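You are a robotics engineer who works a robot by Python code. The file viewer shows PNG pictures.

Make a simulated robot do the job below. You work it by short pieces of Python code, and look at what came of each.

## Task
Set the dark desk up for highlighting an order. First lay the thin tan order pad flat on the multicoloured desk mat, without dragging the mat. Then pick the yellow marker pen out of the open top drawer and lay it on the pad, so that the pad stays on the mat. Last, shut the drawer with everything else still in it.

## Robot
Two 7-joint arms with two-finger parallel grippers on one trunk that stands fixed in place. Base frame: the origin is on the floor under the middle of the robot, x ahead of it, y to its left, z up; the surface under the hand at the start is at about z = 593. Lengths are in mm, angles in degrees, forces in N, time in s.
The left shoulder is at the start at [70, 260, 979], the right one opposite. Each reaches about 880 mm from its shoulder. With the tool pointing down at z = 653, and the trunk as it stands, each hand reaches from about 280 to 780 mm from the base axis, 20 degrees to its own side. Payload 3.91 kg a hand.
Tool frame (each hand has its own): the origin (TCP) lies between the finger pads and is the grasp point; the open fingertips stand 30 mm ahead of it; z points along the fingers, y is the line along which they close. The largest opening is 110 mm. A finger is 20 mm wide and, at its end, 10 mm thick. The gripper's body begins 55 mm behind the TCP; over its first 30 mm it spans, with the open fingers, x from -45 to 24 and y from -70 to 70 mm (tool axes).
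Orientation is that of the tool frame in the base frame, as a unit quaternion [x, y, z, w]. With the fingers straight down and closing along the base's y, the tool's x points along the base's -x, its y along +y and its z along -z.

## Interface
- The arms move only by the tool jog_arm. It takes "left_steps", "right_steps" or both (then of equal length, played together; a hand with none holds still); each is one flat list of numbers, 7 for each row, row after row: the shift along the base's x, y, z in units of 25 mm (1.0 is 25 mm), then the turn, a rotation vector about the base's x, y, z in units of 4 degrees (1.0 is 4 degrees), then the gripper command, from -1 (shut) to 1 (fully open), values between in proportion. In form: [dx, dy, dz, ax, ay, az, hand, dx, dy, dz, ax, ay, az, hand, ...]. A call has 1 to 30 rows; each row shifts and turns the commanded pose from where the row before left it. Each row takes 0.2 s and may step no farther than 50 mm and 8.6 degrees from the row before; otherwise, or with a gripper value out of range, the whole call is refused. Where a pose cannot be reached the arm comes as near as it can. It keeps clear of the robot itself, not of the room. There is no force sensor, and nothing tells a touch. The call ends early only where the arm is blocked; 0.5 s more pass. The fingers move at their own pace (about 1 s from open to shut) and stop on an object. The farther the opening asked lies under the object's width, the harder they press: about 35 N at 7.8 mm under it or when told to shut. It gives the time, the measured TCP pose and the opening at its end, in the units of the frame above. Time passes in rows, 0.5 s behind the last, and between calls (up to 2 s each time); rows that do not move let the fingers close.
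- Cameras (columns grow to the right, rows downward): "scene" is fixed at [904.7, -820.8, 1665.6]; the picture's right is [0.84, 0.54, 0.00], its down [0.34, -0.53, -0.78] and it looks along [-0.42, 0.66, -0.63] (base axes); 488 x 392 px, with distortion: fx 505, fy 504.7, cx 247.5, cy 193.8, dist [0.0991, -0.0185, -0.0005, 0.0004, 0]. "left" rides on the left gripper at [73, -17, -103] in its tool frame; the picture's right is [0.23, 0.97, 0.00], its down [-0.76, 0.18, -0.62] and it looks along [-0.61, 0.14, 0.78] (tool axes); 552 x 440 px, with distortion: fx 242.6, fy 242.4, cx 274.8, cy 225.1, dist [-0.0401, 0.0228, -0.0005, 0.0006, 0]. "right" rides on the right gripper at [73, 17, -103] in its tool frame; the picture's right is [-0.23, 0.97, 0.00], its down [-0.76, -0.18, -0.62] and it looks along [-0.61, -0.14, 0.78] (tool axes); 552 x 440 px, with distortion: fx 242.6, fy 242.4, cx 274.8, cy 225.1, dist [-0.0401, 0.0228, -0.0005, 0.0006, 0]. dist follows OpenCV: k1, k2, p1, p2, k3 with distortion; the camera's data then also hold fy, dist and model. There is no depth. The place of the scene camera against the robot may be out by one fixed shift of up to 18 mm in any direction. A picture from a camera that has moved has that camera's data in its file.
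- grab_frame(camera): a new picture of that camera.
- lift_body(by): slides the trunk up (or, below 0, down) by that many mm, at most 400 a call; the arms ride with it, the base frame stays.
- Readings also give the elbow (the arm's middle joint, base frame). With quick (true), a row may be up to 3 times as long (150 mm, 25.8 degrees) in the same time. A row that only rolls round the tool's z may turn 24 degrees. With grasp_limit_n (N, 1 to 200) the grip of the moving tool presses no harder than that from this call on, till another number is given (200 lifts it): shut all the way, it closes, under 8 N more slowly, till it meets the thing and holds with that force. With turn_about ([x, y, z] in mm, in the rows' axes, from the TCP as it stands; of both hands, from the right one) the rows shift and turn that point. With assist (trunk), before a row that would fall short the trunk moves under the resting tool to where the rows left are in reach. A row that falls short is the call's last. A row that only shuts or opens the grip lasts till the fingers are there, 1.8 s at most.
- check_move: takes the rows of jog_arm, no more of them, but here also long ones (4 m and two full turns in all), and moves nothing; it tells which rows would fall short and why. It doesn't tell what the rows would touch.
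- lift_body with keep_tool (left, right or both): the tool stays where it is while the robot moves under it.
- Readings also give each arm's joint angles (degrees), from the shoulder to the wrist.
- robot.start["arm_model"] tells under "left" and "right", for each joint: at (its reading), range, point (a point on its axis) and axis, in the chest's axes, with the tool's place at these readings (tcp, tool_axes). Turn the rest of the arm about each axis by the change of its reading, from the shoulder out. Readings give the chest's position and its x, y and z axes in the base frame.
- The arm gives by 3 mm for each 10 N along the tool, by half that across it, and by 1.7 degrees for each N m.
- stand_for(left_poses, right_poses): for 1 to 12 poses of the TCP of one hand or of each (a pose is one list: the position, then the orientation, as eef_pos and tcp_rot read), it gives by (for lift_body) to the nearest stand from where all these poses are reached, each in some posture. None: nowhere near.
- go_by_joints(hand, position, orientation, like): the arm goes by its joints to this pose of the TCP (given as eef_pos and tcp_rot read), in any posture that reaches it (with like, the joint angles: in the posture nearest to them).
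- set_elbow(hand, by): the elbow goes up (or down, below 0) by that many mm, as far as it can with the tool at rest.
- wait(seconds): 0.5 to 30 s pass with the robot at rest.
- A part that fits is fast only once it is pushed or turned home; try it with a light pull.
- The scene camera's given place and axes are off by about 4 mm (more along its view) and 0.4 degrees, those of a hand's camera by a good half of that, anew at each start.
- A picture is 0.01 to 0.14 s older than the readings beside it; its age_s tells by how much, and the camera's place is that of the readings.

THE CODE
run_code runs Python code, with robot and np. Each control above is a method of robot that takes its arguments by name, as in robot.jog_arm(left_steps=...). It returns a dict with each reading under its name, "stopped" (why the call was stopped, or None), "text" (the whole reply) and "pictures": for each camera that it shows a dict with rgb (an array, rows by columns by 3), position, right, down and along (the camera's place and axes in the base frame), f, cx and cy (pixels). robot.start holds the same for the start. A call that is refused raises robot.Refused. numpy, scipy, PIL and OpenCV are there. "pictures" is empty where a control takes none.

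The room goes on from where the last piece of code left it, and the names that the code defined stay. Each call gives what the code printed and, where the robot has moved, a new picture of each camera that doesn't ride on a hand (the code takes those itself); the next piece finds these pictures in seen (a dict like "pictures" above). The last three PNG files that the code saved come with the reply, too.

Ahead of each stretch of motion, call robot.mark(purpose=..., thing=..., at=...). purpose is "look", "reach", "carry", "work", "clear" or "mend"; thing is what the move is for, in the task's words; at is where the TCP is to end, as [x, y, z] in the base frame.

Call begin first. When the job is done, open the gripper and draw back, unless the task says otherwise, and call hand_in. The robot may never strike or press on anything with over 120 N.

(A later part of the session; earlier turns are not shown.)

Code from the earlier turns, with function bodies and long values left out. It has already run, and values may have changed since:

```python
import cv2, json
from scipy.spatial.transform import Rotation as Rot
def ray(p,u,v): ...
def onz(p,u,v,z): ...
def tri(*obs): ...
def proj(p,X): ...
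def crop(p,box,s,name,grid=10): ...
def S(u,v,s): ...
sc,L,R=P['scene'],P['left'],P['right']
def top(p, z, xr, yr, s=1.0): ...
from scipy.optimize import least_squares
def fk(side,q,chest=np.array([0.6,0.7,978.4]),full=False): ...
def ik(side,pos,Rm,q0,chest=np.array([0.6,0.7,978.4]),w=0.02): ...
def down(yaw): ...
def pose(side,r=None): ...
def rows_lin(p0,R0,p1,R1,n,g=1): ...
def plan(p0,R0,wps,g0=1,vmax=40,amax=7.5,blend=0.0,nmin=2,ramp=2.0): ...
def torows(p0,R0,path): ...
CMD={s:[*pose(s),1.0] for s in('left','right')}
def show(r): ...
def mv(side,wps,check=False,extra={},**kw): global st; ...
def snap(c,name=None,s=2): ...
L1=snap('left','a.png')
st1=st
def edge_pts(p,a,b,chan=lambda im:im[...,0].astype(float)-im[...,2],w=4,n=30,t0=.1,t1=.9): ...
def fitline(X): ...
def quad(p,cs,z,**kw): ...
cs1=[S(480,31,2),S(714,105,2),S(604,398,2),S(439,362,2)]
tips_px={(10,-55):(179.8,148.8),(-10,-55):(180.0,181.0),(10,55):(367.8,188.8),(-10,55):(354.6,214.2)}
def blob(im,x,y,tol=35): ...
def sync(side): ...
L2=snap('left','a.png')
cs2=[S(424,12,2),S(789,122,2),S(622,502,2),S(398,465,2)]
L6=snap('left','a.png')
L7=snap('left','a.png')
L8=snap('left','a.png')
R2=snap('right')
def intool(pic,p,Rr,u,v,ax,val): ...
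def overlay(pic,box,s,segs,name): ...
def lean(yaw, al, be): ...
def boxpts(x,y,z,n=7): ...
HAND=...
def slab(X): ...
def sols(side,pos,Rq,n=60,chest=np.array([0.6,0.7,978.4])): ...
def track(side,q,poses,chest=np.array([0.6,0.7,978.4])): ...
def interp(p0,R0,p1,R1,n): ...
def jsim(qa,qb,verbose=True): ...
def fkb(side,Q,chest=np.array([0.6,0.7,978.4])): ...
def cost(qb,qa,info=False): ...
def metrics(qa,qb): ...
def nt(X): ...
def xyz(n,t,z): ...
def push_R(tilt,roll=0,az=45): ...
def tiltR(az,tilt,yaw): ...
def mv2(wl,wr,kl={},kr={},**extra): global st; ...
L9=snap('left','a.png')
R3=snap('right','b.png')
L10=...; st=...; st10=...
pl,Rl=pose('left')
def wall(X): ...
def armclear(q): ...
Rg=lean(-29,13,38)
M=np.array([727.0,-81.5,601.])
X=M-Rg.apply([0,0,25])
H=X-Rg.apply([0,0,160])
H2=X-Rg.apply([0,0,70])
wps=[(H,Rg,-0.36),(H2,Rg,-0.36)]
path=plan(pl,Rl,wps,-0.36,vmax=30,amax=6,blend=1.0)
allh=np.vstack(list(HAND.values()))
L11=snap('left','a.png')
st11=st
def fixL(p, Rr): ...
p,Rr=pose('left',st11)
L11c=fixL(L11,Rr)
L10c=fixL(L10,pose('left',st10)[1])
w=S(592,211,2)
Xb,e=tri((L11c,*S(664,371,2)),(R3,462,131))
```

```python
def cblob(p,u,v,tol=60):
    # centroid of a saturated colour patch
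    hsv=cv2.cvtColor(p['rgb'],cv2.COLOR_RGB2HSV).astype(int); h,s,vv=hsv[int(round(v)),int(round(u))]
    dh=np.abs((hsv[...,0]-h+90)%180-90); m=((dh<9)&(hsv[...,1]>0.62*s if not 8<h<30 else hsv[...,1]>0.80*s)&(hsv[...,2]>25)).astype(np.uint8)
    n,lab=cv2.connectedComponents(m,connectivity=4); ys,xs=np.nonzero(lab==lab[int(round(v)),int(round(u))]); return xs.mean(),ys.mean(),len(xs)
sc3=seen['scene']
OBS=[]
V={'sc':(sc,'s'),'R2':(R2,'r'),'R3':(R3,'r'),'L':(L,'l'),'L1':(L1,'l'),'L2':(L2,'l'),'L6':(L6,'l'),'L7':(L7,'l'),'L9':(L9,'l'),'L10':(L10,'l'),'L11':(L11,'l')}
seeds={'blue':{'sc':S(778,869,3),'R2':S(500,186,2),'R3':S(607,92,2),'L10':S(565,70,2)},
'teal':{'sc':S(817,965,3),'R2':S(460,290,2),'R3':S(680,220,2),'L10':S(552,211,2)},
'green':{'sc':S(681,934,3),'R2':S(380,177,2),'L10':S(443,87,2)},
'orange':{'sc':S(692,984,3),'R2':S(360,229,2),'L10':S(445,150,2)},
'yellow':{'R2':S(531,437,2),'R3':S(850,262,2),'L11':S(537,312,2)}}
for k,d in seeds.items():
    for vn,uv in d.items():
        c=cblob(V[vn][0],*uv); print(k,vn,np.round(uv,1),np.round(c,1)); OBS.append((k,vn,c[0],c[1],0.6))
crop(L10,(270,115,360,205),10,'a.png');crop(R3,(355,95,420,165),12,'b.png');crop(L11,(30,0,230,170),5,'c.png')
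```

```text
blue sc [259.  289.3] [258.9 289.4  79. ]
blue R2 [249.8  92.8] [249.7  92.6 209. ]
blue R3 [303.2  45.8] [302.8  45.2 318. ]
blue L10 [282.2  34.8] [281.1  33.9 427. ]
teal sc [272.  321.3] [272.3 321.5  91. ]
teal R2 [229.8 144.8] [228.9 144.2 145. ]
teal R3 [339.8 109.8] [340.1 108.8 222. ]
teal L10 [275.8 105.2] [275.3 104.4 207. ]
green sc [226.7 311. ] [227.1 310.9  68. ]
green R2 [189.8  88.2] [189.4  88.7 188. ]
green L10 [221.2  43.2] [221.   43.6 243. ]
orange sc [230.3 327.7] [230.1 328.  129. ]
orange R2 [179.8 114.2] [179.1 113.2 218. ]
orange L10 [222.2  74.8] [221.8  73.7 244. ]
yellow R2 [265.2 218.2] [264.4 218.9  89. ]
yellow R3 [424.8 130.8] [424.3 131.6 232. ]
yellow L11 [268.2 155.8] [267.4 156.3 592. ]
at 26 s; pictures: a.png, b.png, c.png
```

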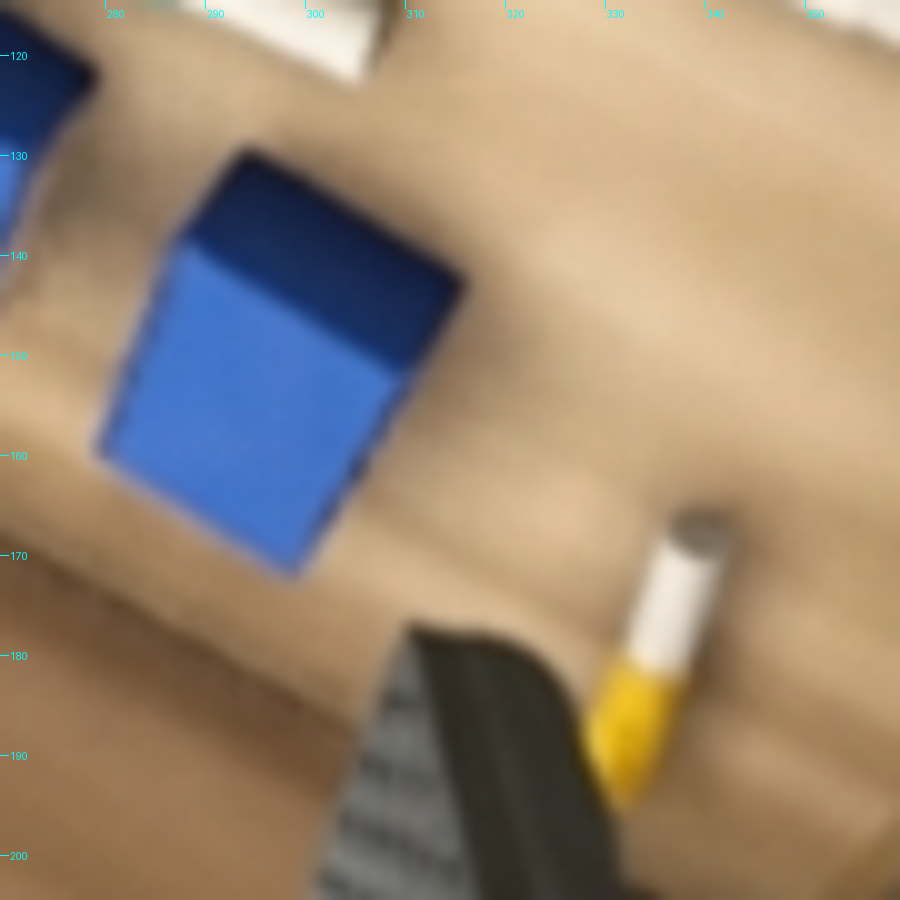

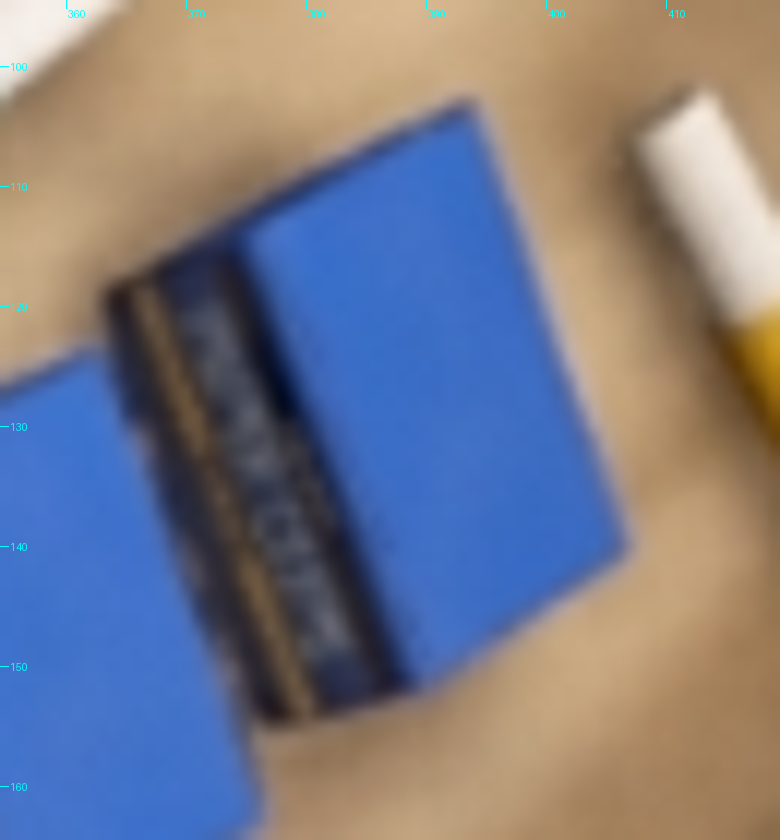

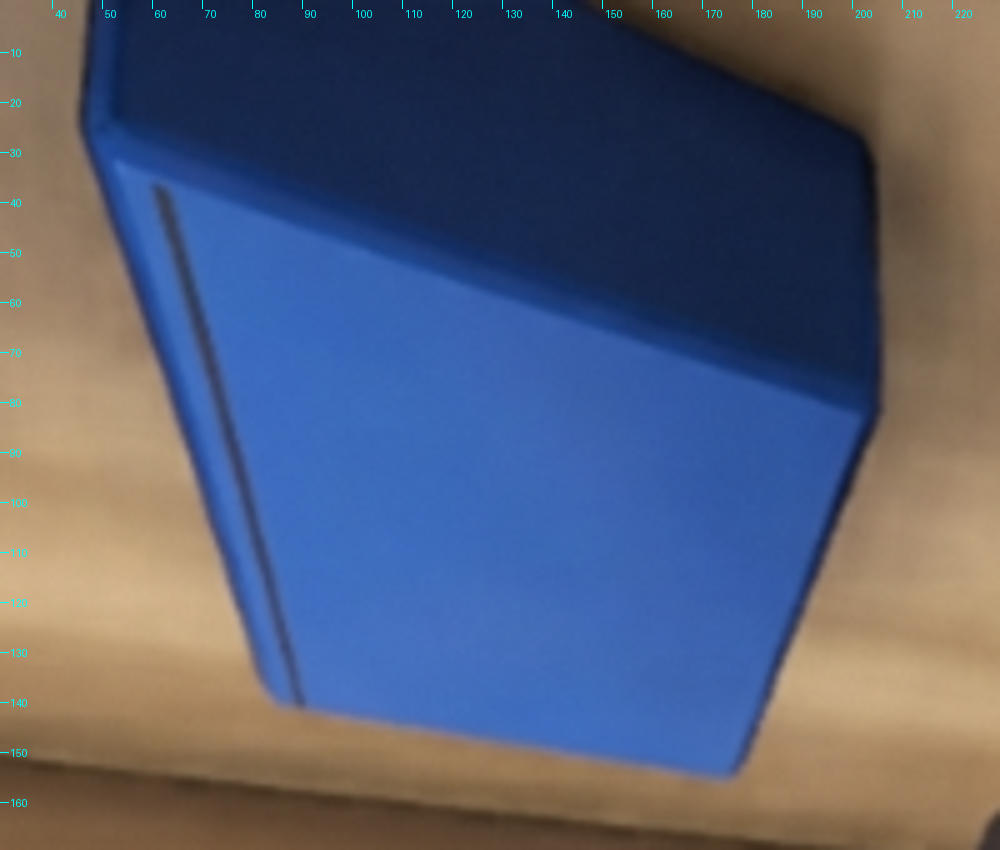

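```python
OB=list(OBS)
def add(k,s,**d):
    for vn,uv in d.items(): OB.append((k,vn,uv[0],uv[1],s))
add('bx_nr',0.8,L11=(205,81.5),L10=(309.8,152),R3=(394.2,103),R2=(256.3,183.7),sc=(311.7,323.3))
add('bx_fr',0.8,L11=(177,155.5),L10=(299.3,172.8),R3=(407.2,140.5),R2=(240.2,204.8),sc=(317.8,347))
add('bx_fl',0.9,L11=(82,140),L10=(278.7,160.2),R3=(388.5,152.7),R2=(221.5,193.7),sc=(297,349.3))
add('bx_nl',0.9,L11=(47,26),L10=(287,138.2),R3=(373.5,113.8),R2=(237,171.8),sc=(291.8,325))
add('bx_b',0.9,L11=(203,27),L10=(316.3,142.3),R2=(256.8,178))
add('wend',0.7,L11=(295,105.2),L10=(339.5,168),R3=(410.5,104.3),R2=(273.7,198.5))
# pad corners before the pick
def pxquad(p,cs,z):
    import io,contextlib
    with contextlib.redirect_stdout(io.StringIO()): C=quad(p,cs,z,chan=lambda im:im[...,0].astype(float))
    return proj(p,np.c_[C,[z]*4])
a1=pxquad(L1,cs1,756);a2=pxquad(L2,cs2,756)
for i in range(4): add(f'pad{i}',0.4,L1=a1[i],L2=a2[i])
add('pad0',0.8,sc=(324.2,108.2));add('pad1',0.8,sc=(341.3,121.0),L=(529,33));add('pad2',0.8,sc=(305.2,133.2))
# mat dots
dots=[(437,635),(486,612),(512,559),(456,604),(508,617),(487,701),(573,654),(694,378),(763,432),(574,733),(595,806),(545,690),(706,566)]
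tops={vn:top(V[vn][0],755,(350,800),(330,850),3) for vn in('L','L1','L6','L7','L9','R2')}
ref=tops['L']
for i,(x,y) in enumerate(dots):
    r0,c0=int((800-x)*3),int((850-y)*3); h=42
    T=ref[r0-h:r0+h+1,c0-h:c0+h+1]; got={}
    for vn,im in tops.items():
        W=im[r0-h-36:r0+h+37,c0-h-36:c0+h+37]
        if W.shape[0]<2*h+73 or W.shape[1]<2*h+73: continue
        res=cv2.matchTemplate(W,T,cv2.TM_CCOEFF_NORMED);_,mx,_,lc=cv2.minMaxLoc(res)
        if mx>0.88: got[vn]=proj(V[vn][0],[800-(r0+lc[1]-36)/3,850-(c0+lc[0]-36)/3,755])[0]
    if len(got)>1: add(f'mat{i}',0.5,**got)
    print(i,list(got))
keys=sorted({o[0] for o in OB}); vns=list(V)
X0={k:tri(*[(V[o[1]][0],o[2],o[3]) for o in OB if o[0]==k])[0] for k in keys}
def cam(p,m,e):
    B=np.array([p['right'],p['down'],p['along']]).T; q=dict(p)
    B2=Rot.from_rotvec(np.radians(e[3:])).as_matrix()@B@Rot.from_rotvec(np.radians(m[3:])).as_matrix()
    q['position']=p['position']+B@m[:3]+e[:3];q['right'],q['down'],q['along']=B2.T;return q
def unpack(x):
    m={'l':x[:6],'r':x[6:12],'s':x[12:18]};e={v:x[18+6*i:24+6*i] for i,v in enumerate(vns)};Xs=dict(zip(keys,x[18+6*len(vns):].reshape(-1,3)));return m,e,Xs
p1,Rr1=pose('left',st1)
def resid(x,tipw=0.0):
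    m,e,Xs=unpack(x);C={v:cam(V[v][0],m[V[v][1]],e[v]) for v in vns};r=[]
    for v in vns:
        ob=[o for o in OB if o[1]==v]
        if ob: r.append(((proj(C[v],[Xs[o[0]] for o in ob])-np.array([o[2:4] for o in ob]))/np.array([o[4] for o in ob])[:,None]).ravel())
        r.append(e[v]/([.01]*6 if v=='sc' else [.8]*3+[.12]*3))
    r+= [m['l']/([2]*3+[.25]*3),m['r']/([2]*3+[.25]*3),m['s']/([10]*3+[.4]*3)]
    mz=np.array([Xs[k][2] for k in keys if k.startswith('mat')]); r.append((mz-mz.mean())/.3); r.append([(mz.mean()-755)/1.0])
    pz=np.array([Xs[k][2] for k in('blue','teal','green','orange','yellow','wend')]); r.append((pz-pz.mean())/.7)
    return np.concatenate(r)
x0=np.r_[np.zeros(18+6*len(vns)),np.ravel([X0[k] for k in keys])]
s=least_squares(resid,x0,loss='soft_l1',max_nfev=40); m_,e_,Xs=unpack(s.x)
print(np.sqrt(np.mean(s.fun**2)),{k:v.round(2) for k,v in m_.items()})
print({k:v.round(1).tolist() for k,v in Xs.items()}); print({k:v.round(1).tolist() for k,v in e_.items()})
c1=cam(L1,m_['l'],np.zeros(6))
for (x,y),px in tips_px.items(): print((x,y),intool(c1,p1,Rr1,*px,2,30))
```

```text
0 ['L', 'L9']
1 ['L', 'L1', 'L9']
2 ['L', 'L1', 'L9']
3 ['L', 'L1', 'L6', 'L9']
4 ['L']
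5 ['L']
6 ['L']
7 ['L', 'R2']
8 ['L']
9 ['L', 'L7']
10 ['L']
11 ['L']
12 ['L', 'L9']
0.4087794270499473 {'l': array([-0.45,  1.37,  4.36, -0.07,  0.04,  0.19]), 'r': array([-0.88, -1.02,  0.43,  0.16, -0.13, -0.1 ]), 's': array([ 4.47,  2.31, -7.73, -0.32, -0.06, -0.06])}
{'blue': [453.3, -46.6, 601.6], 'bx_b': [628.7, -82.6, 592.5], 'bx_fl': [634.4, -166.6, 622.3], 'bx_fr': [672.7, -134.2, 622.1], 'bx_nl': [590.5, -113.8, 622.0], 'bx_nr': [628.4, -82.1, 622.0], 'green': [421.3, -152.3, 601.8], 'mat0': [441.1, 635.9, 754.6], 'mat1': [489.7, 612.9, 754.6], 'mat12': [709.4, 567.1, 754.6], 'mat2': [515.7, 560.0, 754.6], 'mat3': [460.2, 604.9, 754.6], 'mat7': [696.3, 379.8, 754.6], 'mat9': [578.4, 734.9, 754.6], 'orange': [455.9, -190.3, 601.5], 'pad0': [280.7, 683.5, 756.6], 'pad1': [366.6, 636.2, 754.6], 'pad2': [294.6, 505.2, 753.5], 'pad3': [208.5, 553.6, 754.4], 'teal': [536.1, -116.6, 601.8], 'wend': [686.8, -55.2, 601.2], 'yellow': [738.9, -93.5, 601.9]}
{'sc': [0.0, -0.0, 0.0, -0.0, -0.0, 0.0], 'R2': [-0.0, 0.3, -0.2, 0.1, 0.0, -0.0], 'R3': [-0.4, -0.1, -0.1, -0.0, 0.1, 0.0], 'L': [-0.1, 0.3, -0.0, 0.1, -0.0, 0.0], 'L1': [0.0, 0.3, 0.1, 0.0, -0.0, 0.0], 'L2': [0.1, 0.1, 0.2, 0.0, -0.0, 0.0], 'L6': [-0.4, 0.1, 0.0, 0.0, 0.0, -0.0], 'L7': [0.0, -0.4, -0.1, -0.0, 0.0, -0.0], 'L9': [0.4, -0.2, 0.3, -0.0, -0.1, -0.1], 'L10': [-0.1, -1.1, -0.2, -0.1, 0.0, -0.1], 'L11': [0.6, 0.3, 0.4, 0.0, -0.0, 0.0]}
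(10, -55) [  9.1 -54.3  30. ]
(-10, -55) [-11.1 -54.4  30. ]
(10, 55) [ 8.9 56.9 30. ]
(-10, 55) [-10.7  57.1  30. ]
at 26 s; pictures: none, as the robot has not moved
```

```python
def cL(p): return cam(p,m_['l'],np.zeros(6))
def cR(p): return cam(p,m_['r'],np.zeros(6))
C11=cL(L11); p,Rr=pose('left',st11)
print('tips',intool(C11,p,Rr,246.3,163.3,2,30),intool(C11,p,Rr,310.3,177.5,2,30))
ze=601.0
ea=[onz(C11,*q,ze) for q in [(285,104),(269.5,137),(267.5,138),(254.5,164)]]; eb=[onz(C11,*q,ze) for q in [(305,110),(286.5,143),(286,145),(269,170)]]
for a,b in zip(ea,eb): print(((a+b)/2).round(1),np.linalg.norm(a-b).round(1))
we=onz(C11,295,105.2,ze); ye=onz(C11,262,167,ze); ax=(ye-we)/np.linalg.norm(ye-we); print(we,ye,np.linalg.norm(ye-we),np.degrees(np.arctan2(ax[1],ax[0])))
print('edge',[nt(onz(cL(L10),*S(*uv,2),750)) for uv in[(1100,42),(850,283),(697,432)]],[nt(onz(cR(R3),*uv,750)) for uv in[(517,0),(548,155)]],[nt(onz(cR(R3),*S(*uv,2),725)) for uv in[(977,0),(1057,322)]])
G=we+ax*46
Rg2=lean(-30,13.5,38)
def grasp_pose(Rq,zc):
    # mid point of the lowest tip corners over G, at height zc; G on the tool's mid plane
    y=Rq.apply([0,1,0]); up=np.array([0,0,1.])-y*y[2]; up/=up[2]
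    return G+up*(zc-G[2])-Rq.apply([10,1.0,30])
X=grasp_pose(Rg2,598.0); print(X,{k:round(slab(X+Rg2.apply(v)).min()) for k,v in HAND.items()})
for c in ([24,-58,-55],[10,-22,30],[10,-8,30],[10,8,30],[73,-17,-103]): print(c,nt(X+Rg2.apply(c)))
```

```text
tips [  9.9 -19.7  30. ] [ 9.5 18.8 30. ]
[687.  -55.7 601. ] 15.1
[718.7 -77.5 601. ] 17.1
[720.4 -79.1 601. ] 19.3
[ 756.9 -106.6  601. ] 20.4
[685.26178796 -55.41647405 601.        ] [ 756.70456233 -106.47301654  601.        ] 87.81139186871086 -35.55147685993354
edge [array([ 482.6, -207.9,  750. ]), array([ 483.1, -285.2,  750. ]), array([ 483.2, -425.8,  750. ])] [array([ 479.2, -468.6,  750. ]), array([ 475.9, -685.6,  750. ])] [array([ 482.3, -448.7,  725. ]), array([ 482.9, -694.3,  725. ])]
[709.91206096 -83.10996636 626.74020025] {'body': 11, 'fl': 37, 'wr': 32, 'cam': 91}
[24, -58, -55] [ 368.6 -526.1  641. ]
[10, -22, 30] [ 432.  -574.7  592.6]
[10, -8, 30] [ 445.2 -571.2  595.9]
[10, 8, 30] [ 460.2 -567.2  599.6]
[73, -17, -103] [ 387.8 -450.4  658. ]
at 26 s; pictures: none, as the robot has not moved
```

```python
X=grasp_pose(Rg2,598.6)+Rg2.apply([0,1.0,0])
sync('left')
robot.mark(purpose='reach',thing='yellow marker pen',at=X.round().tolist())
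mv('left',[(X-Rg2.apply([0,0,14])+[0,0,5],Rg2,-0.45),(X,Rg2,-0.45)],vmax=11,blend=0.6,ramp=2.5)
L12=snap('left','a.png'); st12=st; R6=snap('right'); print(X)
crop(R6,(360,0,552,170),5,'b.png')
```

```text
None {'clock': 28.1, 'left_eef_pos': [710.5, -81.7, 627.1], 'left_tcp_rot': [0.279, 0.898, 0.025, 0.341], 'left_gripper_width': 29.9, 'left_joint angles': [80.9, -13.1, -110.0, 45.0, -42.9, -22.9, 111.8], 'left_elbow': [423.9, 148.0, 914.8], 'right_eef_pos': [365.0, -312.4, 816.7], 'right_tcp_rot': [0.471, 0.813, 0.337, -0.06], 'right_gripper_width': 0.0, 'right_joint angles': [127.5, 84.9, -119.3, 140.2, -52.5, 16.4, -146.8], 'right_elbow': [128.5, -633.9, 1005.5], 'chest position': [-0.3, -1.0, 980.9]}
[710.32622229 -82.39261789 627.57364561]
at 28 s; pictures: scene, a.png, b.png
```

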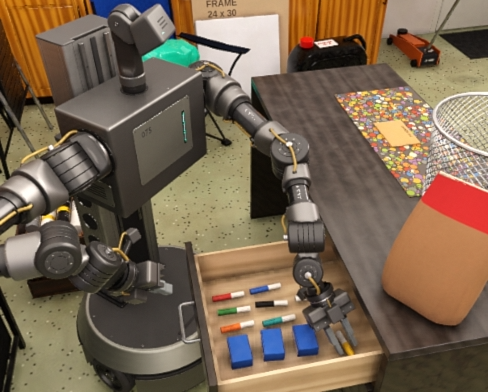

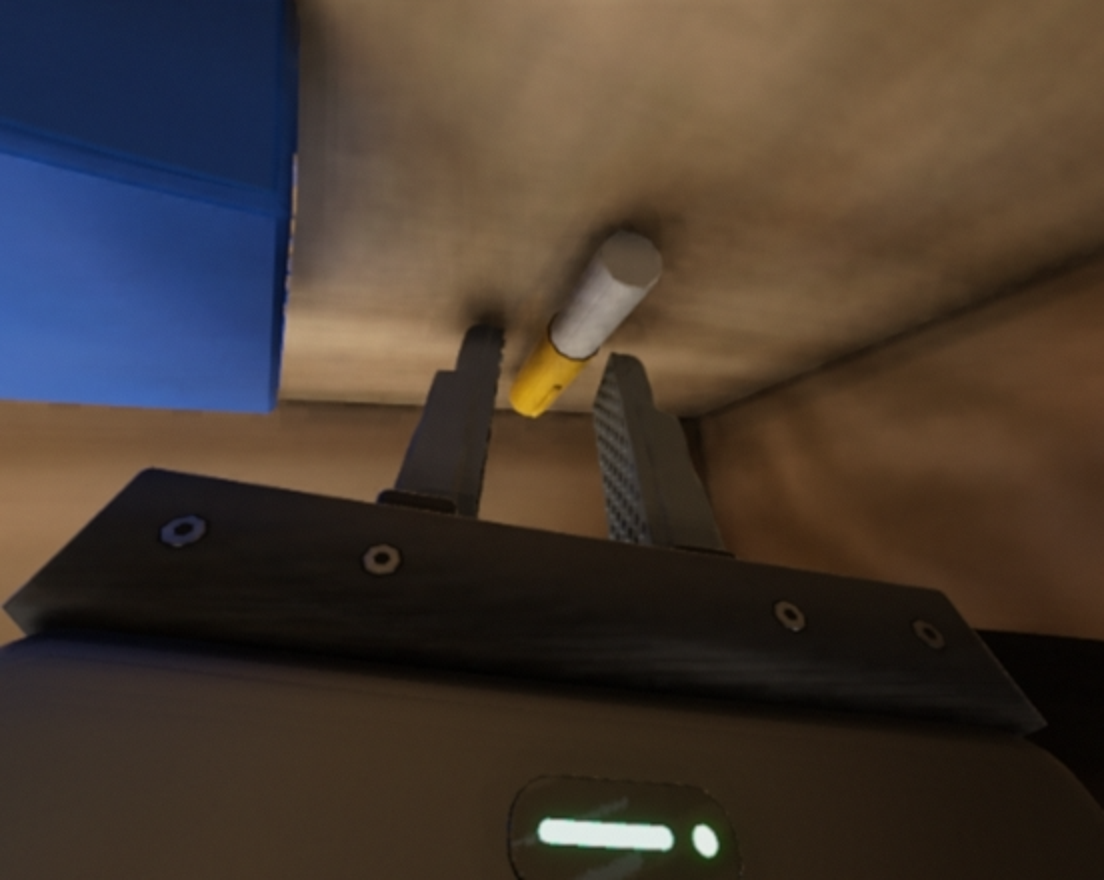

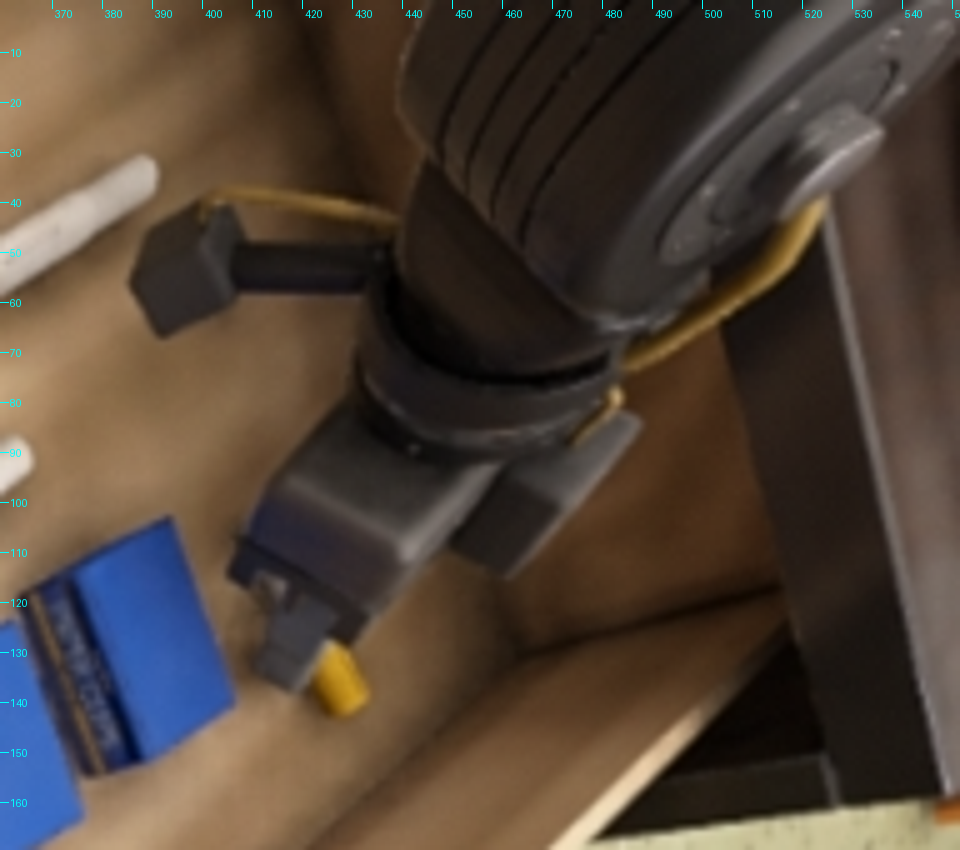

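```python
C12=cL(L12); p,Rr=pose('left',st12)
crop(L12,(220,100,350,220),8,'a.png')
W,e=tri((C12,*S(634,259,2)),(C11,295,105.2)); print(W,e)
Bx,e=tri((C12,*S(276,412,2)),(C11,177,155.5)); print(Bx,e)
for c in ([10,-23,30],[10,-15,30],[10,15,30],[10,8,30]): print(c,(p+Rr.apply(c)).round(1))
for s_ in (0,39,46,90): print(s_,Rr.inv().apply(W+ax*s_-p).round(1),proj(C12,W+ax*s_).round(1))
```

```text
[671.3 -52.9 611.8] [0.2, 0.2]
[ 673.9 -135.3  621.3] [1.0, 1.0]
[10, -23, 30] [ 712.  -100.3  592.7]
[10, -15, 30] [715.9 -93.5 594.6]
[10, 15, 30] [730.4 -68.2 601.7]
[10, 8, 30] [727.  -74.1 600. ]
0 [ 48.    1.7 -17. ] [[316.4 129.5]]
39 [16.9 -2.   6.2] [[281.3 177.2]]
46 [11.3 -2.7 10.3] [[277.2 182.8]]
90 [-23.9  -7.   36.4] [[258.8 207.9]]
at 28 s; pictures: a.png
```

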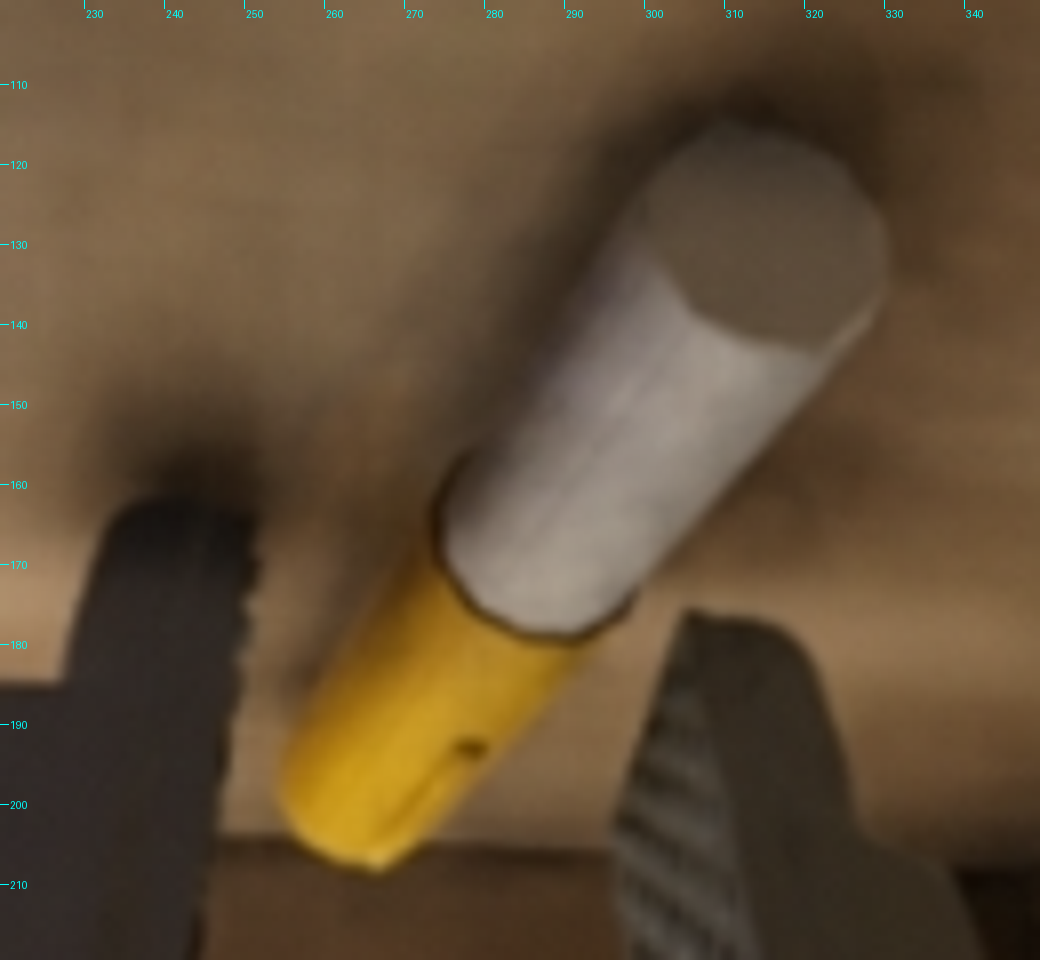

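```python
J=onz(C12,285.5,166.5,601.); W=onz(C12,315.3,129,601.); print(J,W,np.linalg.norm(J-W),Rr.inv().apply(J-p))
r=robot.jog_arm(left_steps=[0,0,-1.0/25,0,0,0,-0.55, 0,0,-1.0/25,0,0,0,-0.65, 0,0,0,0,0,0,-1],grasp_limit_n=15); st=r; show(r)
CMD['left'][2]=-1
L13=snap('left'); st13=st; crop(L13,(220,100,350,220),8,'a.png')
```

```text
[715.2238056  -76.00903756 601.        ] [688.04325189 -54.84520393 601.        ] 34.44837229510538 [15.65589228  0.95165998 22.13365702]
None {'clock': 29.6, 'left_eef_pos': [708.4, -82.0, 626.0], 'left_tcp_rot': [0.278, 0.898, 0.022, 0.342], 'left_gripper_width': 15.5, 'left_joint angles': [80.7, -12.8, -109.9, 45.5, -42.5, -23.1, 111.9], 'left_elbow': [422.8, 147.5, 912.3], 'right_eef_pos': [364.8, -312.4, 816.8], 'right_tcp_rot': [0.471, 0.813, 0.337, -0.06], 'right_gripper_width': 0.0, 'right_joint angles': [127.5, 84.9, -119.4, 140.2, -52.5, 16.4, -146.8], 'right_elbow': [128.5, -633.9, 1005.5], 'chest position': [-0.6, -1.0, 980.9]}
at 30 s; pictures: scene, a.png
```

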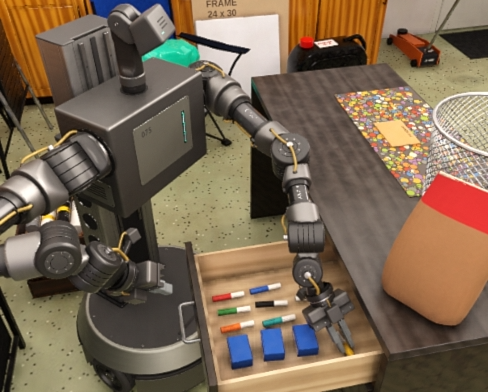

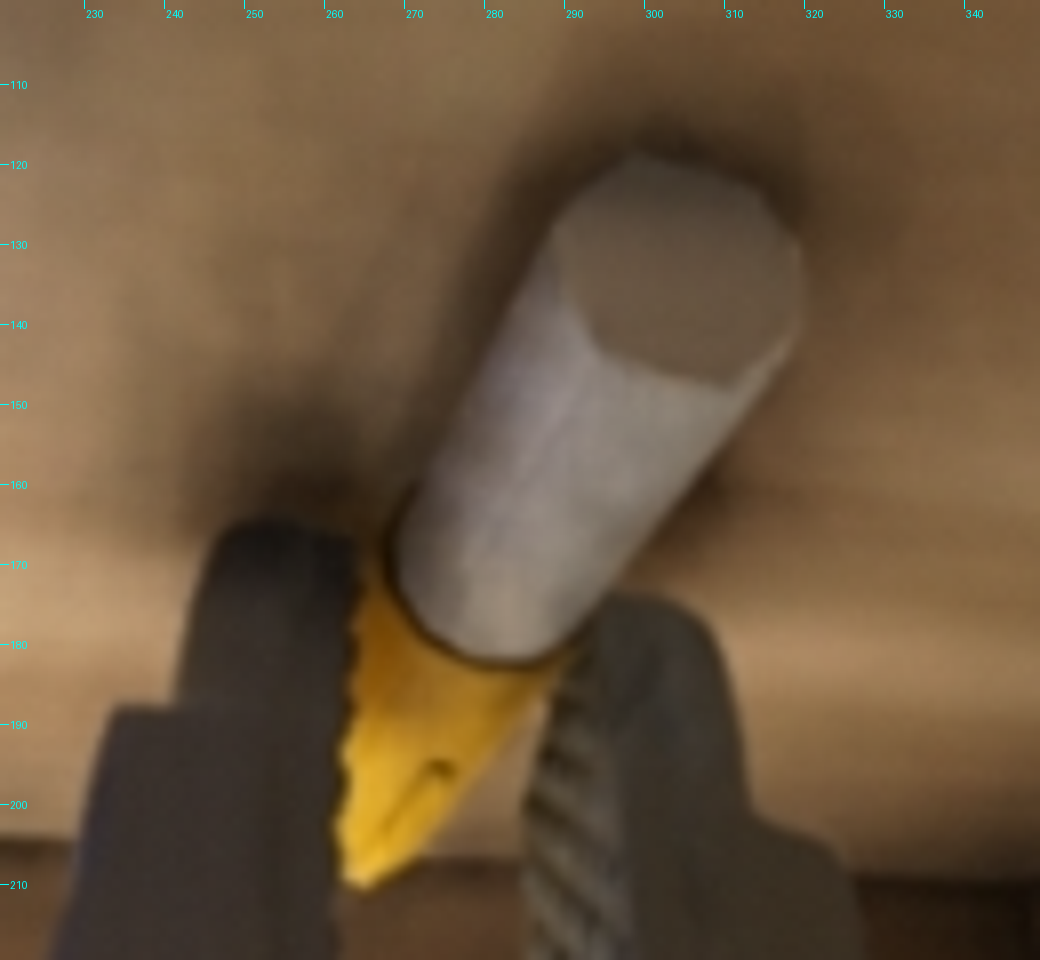

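```python
sync('left'); p,Rr=pose('left')
robot.mark(purpose='carry',thing='yellow marker pen',at=[545,655,795])
mv('left',[(p+Rr.apply([0,0,-12])+[0,0,6],Rr,-1),(p+Rr.apply([0,0,-90])+[0,0,8],Rr,-1)],vmax=20,blend=0.5)
L14=snap('left'); st14=st; crop(L14,(220,100,350,220),8,'a.png'); R7=snap('right'); crop(R7,(300,0,552,200),4,'b.png')
```

```text
None {'clock': 31.3, 'left_eef_pos': [654.4, -68.1, 703.0], 'left_tcp_rot': [0.277, 0.898, 0.021, 0.34], 'left_gripper_width': 15.4, 'left_joint angles': [89.6, -4.9, -103.8, 72.5, -57.6, -31.7, 128.6], 'left_elbow': [444.2, 198.0, 974.1], 'right_eef_pos': [365.1, -312.6, 816.6], 'right_tcp_rot': [0.471, 0.813, 0.337, -0.06], 'right_gripper_width': 0.0, 'right_joint angles': [127.1, 84.9, -119.6, 140.1, -52.2, 16.1, -147.2], 'right_elbow': [128.2, -634.8, 1005.7], 'chest position': [-0.8, -1.4, 982.9]}
at 31 s; pictures: scene, a.png, b.png
```

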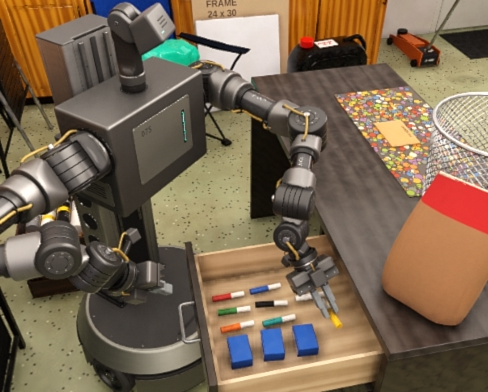

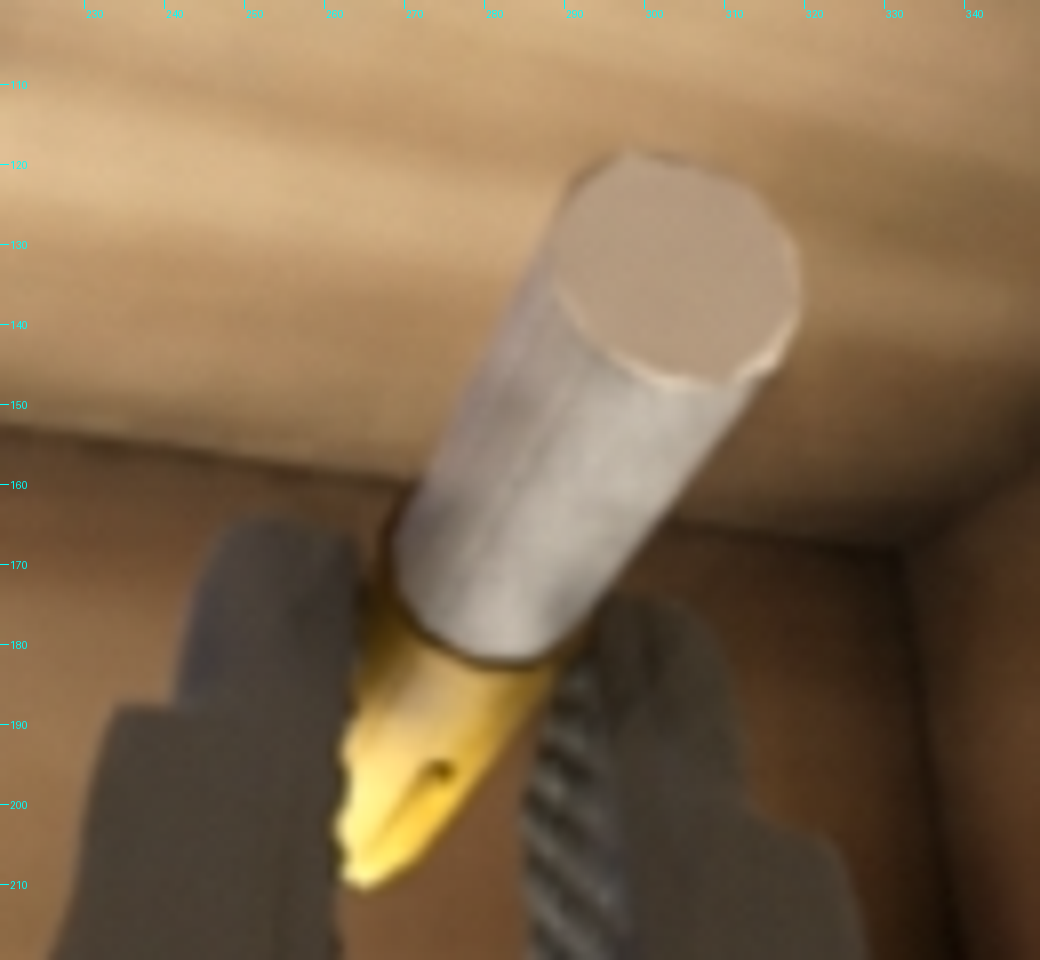

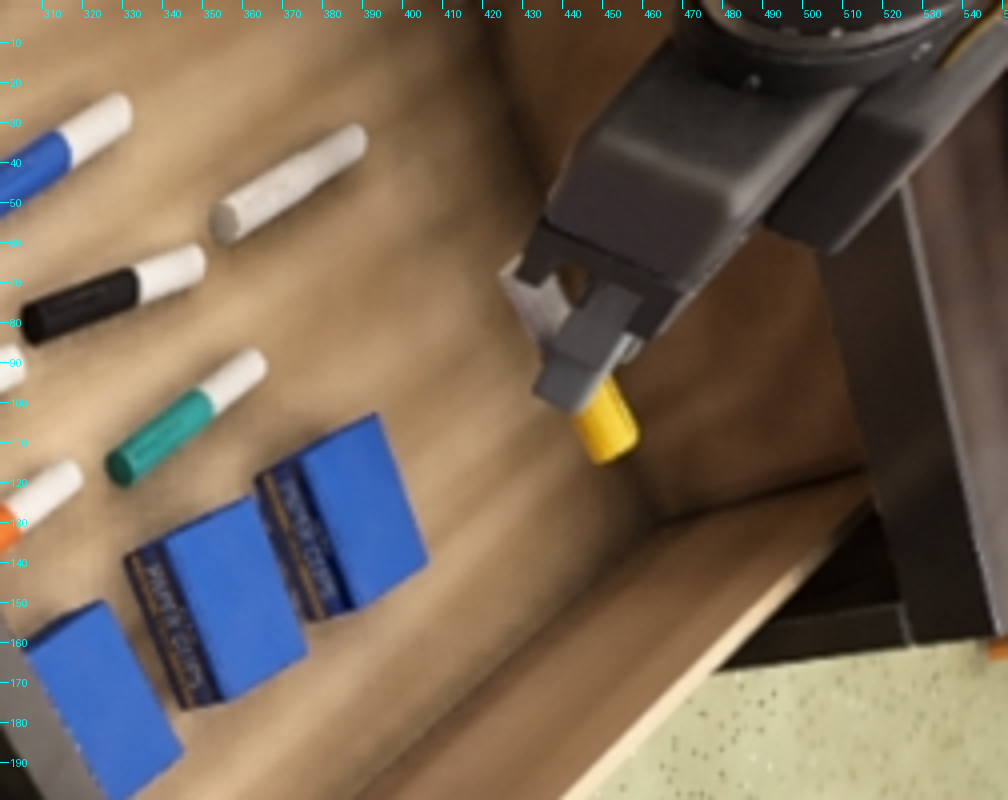

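```python
p13,R13=pose('left',st13); C13=cL(L13)
W=onz(C13,304,133.5,601.); J=onz(C13,281.5,169,601.); Y=onz(C13,264,203,601.)
print(W,J,Y,np.linalg.norm(Y-W))
axm=(J-W)/np.linalg.norm(J-W); print(np.degrees(np.arctan2(axm[1],axm[0])))
ax_t=R13.inv().apply(axm); mc_t=R13.inv().apply(W+axm*43-p13); print(ax_t,mc_t)
C8=cL(L8); padc=onz(C8,*S(843,127,2),760.); print('pad corner',padc)
C9=cL(L9); pc=np.array([onz(C9,*S(*uv,2),760.) for uv in [(1019,300),(886,461),(979,480)]]); print(pc,'centre',(pc[0]+pc[2])/2)
PADC=np.array([551.5,660.5,760.])
sync('left'); p,Rr=pose('left')
def place_pose(yaw,al):
    Rq=lean(yaw,al,38); a=Rq.apply(ax_t); 
    Rq=Rot.from_rotvec(np.cross(a,[a[0],a[1],0])/np.linalg.norm(a[:2]))*Rq
    return PADC+[0,0,8]-Rq.apply(mc_t),Rq
for yaw in (-43,-25,0):
    Xp,Rq=place_pose(yaw,10)
    wps=[([585,-35,830],Rr,-1),([520,170,875],Rr,-1),([520,560,850],Rq,-1),(Xp+[0,0,28],Rq,-1)]
    path=plan(p,Rr,wps,-1,vmax=42,blend=1.5)
    print(yaw,Xp.round(1),Rq.apply(ax_t).round(3),len(path),min(round(slab(p_+R_.apply(allh)).min()) for p_,R_,g in path),robot.check_move(left_steps=torows(p,Rr,path))['text'])
    tr=track('left',np.array(st['left_joint angles']),[(a,b) for a,b,g in path]); print(tr[-1][0].round(),max(e for q,e in tr).round(1),np.array([fk('left',q,full=True)[2][3] for q,e in tr[::4]+tr[-1:]]).round().tolist())
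```

```text
[686.0778977  -59.07158172 601.        ] [714.00580747 -77.82792289 601.        ] [ 766.30240315 -109.10129942  601.        ] 94.54598843586867
-33.88524850064739
[-0.79444266 -0.06937506  0.60336387] [ 6.31131258 -0.14893175 27.66076629]
pad corner [534.36137014 746.41576286 760.        ]
[[463.46700789 677.45627981 760.        ]
 [567.49086243 577.129881   760.        ]
 [637.01702898 644.03286641 760.        ]] centre [550.24201844 660.74457311 760.        ]
-43 [539.8 665.5 793.3] [ 0.681 -0.732  0.   ] 23 35 every row is in reach
[103.  76. -95.  59. -70.  26.  33.] 0.0 [[446.0, 202.0, 978.0], [440.0, 259.0, 1065.0], [401.0, 406.0, 1095.0], [280.0, 571.0, 1042.0], [161.0, 629.0, 1002.0], [164.0, 628.0, 999.0], [190.0, 620.0, 1004.0]]
-25 [538.8 661.7 793.3] [ 0.874 -0.486  0.   ] 23 35 every row is in reach
[101.  82. -92.  77. -62.  11.  60.] 0.0 [[446.0, 202.0, 978.0], [440.0, 258.0, 1065.0], [402.0, 404.0, 1095.0], [293.0, 559.0, 1052.0], [169.0, 626.0, 1006.0], [138.0, 634.0, 993.0], [150.0, 632.0, 993.0]]
0 [539.5 656.2 793.3] [ 0.997 -0.071  0.   ] 23 35 every row is in reach
[103.  83. -94.  90. -62. -11.  90.] 0.0 [[446.0, 202.0, 978.0], [440.0, 258.0, 1065.0], [403.0, 401.0, 1096.0], [313.0, 539.0, 1067.0], [202.0, 614.0, 1021.0], [144.0, 633.0, 996.0], [145.0, 633.0, 994.0]]
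at 31 s; pictures: scene
```

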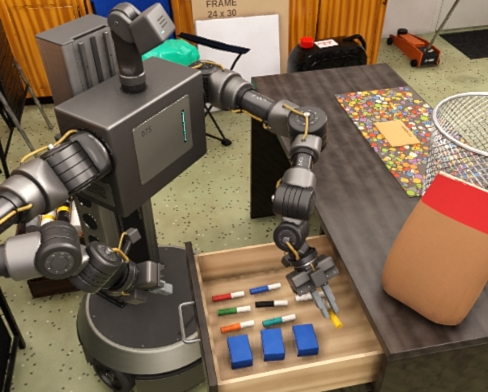

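```python
Xp,Rq=place_pose(-41,10)
robot.mark(purpose='carry',thing='yellow marker pen',at=Xp.round().tolist())
wps=[([585,-35,830],Rr,-1),([520,170,875],Rr,-1),([522,570,855],Rq,-1),(Xp+[0,0,20],Rq,-1)]
mv('left',wps,vmax=40,blend=1.5,ramp=3)
L15=snap('left','a.png'); st15=st; crop(seen['scene'],(330,50,460,180),7,'b.png'); print(Xp)
```

```text
None {'clock': 36.8, 'left_eef_pos': [539.0, 665.9, 813.0], 'left_tcp_rot': [0.356, 0.872, -0.034, 0.335], 'left_gripper_width': 15.4, 'left_joint angles': [113.2, 77.4, -112.5, 64.9, -59.8, 28.6, 41.6], 'left_elbow': [177.8, 622.9, 1011.8], 'right_eef_pos': [365.1, -312.2, 816.7], 'right_tcp_rot': [0.471, 0.813, 0.337, -0.06], 'right_gripper_width': 0.0, 'right_joint angles': [126.4, 84.9, -118.4, 140.1, -52.5, 16.3, -147.0], 'right_elbow': [128.2, -635.9, 1007.7], 'chest position': [0.1, 0.6, 980.8]}
[539.5963591  665.12949119 793.33464   ]
at 37 s; pictures: scene, a.png, b.png
```

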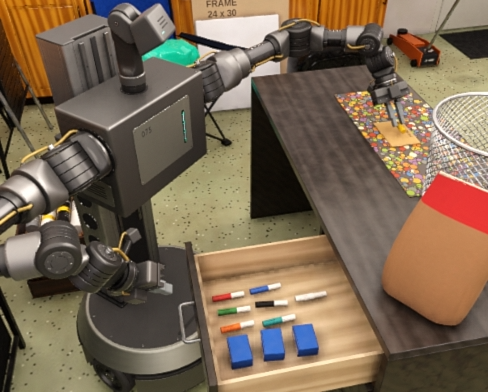

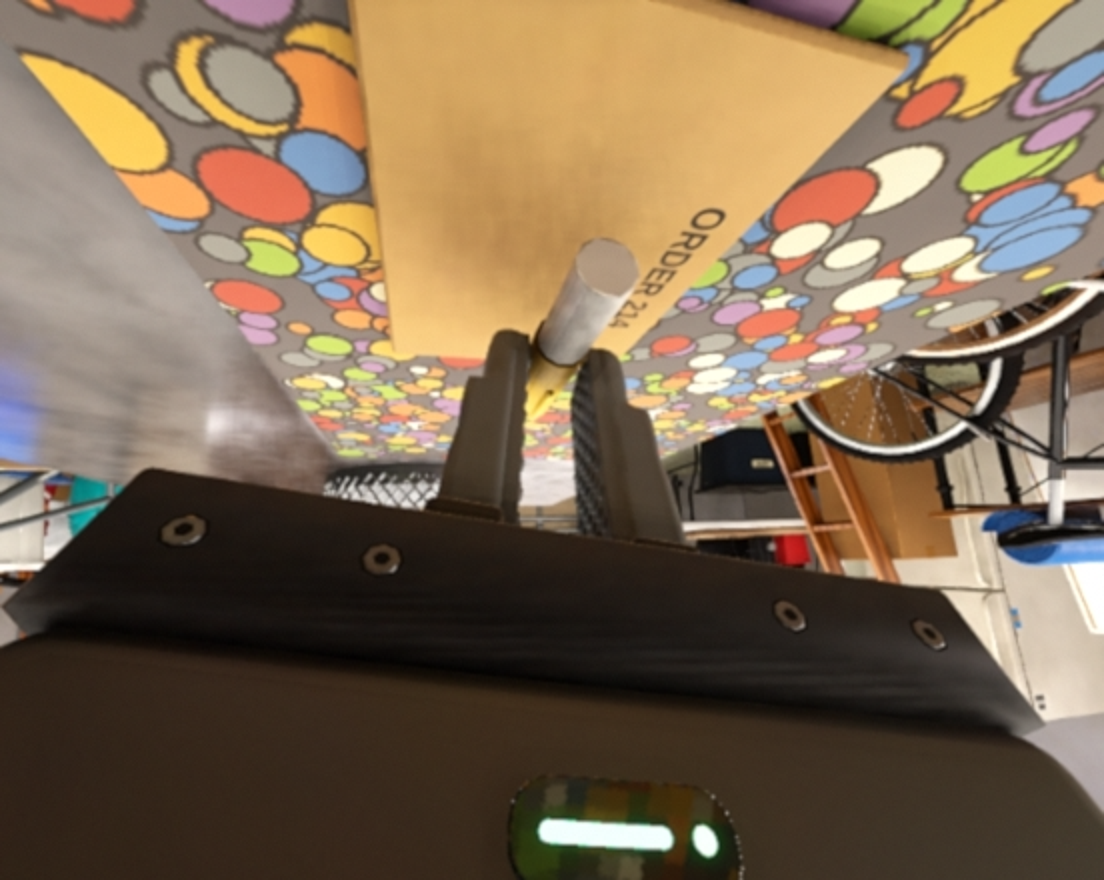

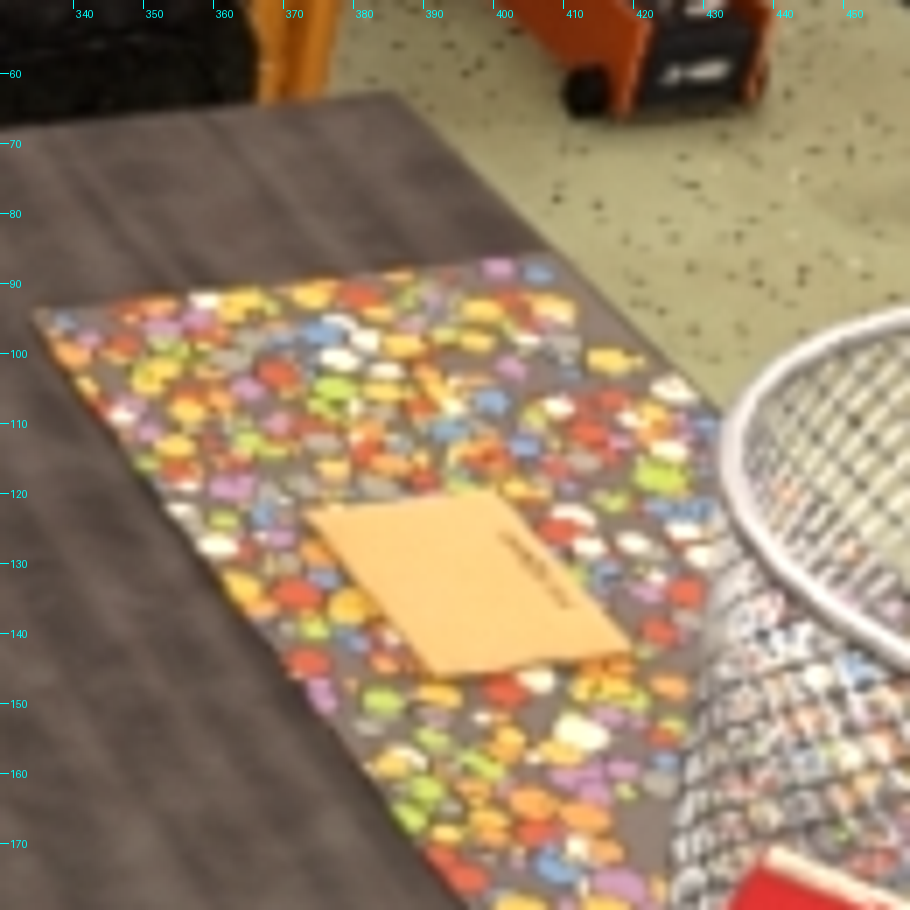

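```python
C15=cL(L15)
e1=[S(358,20,2),S(391,300,2)]; e2=[S(880,85,2),S(690,280,2)]
for z in (757,760,763):
    a=np.array([nt(onz(C15,*q,z)) for q in e1]);b=np.array([nt(onz(C15,*q,z)) for q in e2]);print(z,a[:,0],b[:,0],b[:,0].mean()-a[:,0].mean())
p,Rr=pose('left'); print('marker centre',nt(p+Rr.apply(mc_t)),'pad',nt(PADC),Rr.apply(ax_t))
sync('left')
mv('left',[([p[0],p[1],793.0],Rr,-1)],vmax=6,ramp=2)
L16=snap('left','a.png'); st16=st; crop(L16,(220,100,350,220),8,'b.png')
```

```text
757 [807.7 807.7] [907.3 906.7] 99.29999999999995
760 [808.1 808.1] [904.4 903.8] 95.99999999999989
763 [808.6 808.5] [901.5 900.9] 92.65000000000009
marker centre [857.3  77.9 787.7] pad [857.   77.1 760. ] [ 0.70805455 -0.70614587  0.00409517]
None {'clock': 38.2, 'left_eef_pos': [539.3, 666.4, 792.6], 'left_tcp_rot': [0.356, 0.872, -0.034, 0.335], 'left_gripper_width': 15.4, 'left_joint angles': [109.7, 78.0, -112.2, 65.8, -56.0, 28.8, 42.5], 'left_elbow': [175.3, 623.6, 1007.6], 'right_eef_pos': [365.0, -312.1, 816.8], 'right_tcp_rot': [0.471, 0.813, 0.337, -0.06], 'right_gripper_width': 0.0, 'right_joint angles': [126.4, 84.9, -118.4, 140.1, -52.5, 16.3, -146.9], 'right_elbow': [128.2, -635.9, 1007.7], 'chest position': [0.1, 0.6, 980.8]}
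at 38 s; pictures: scene, a.png, b.png
```

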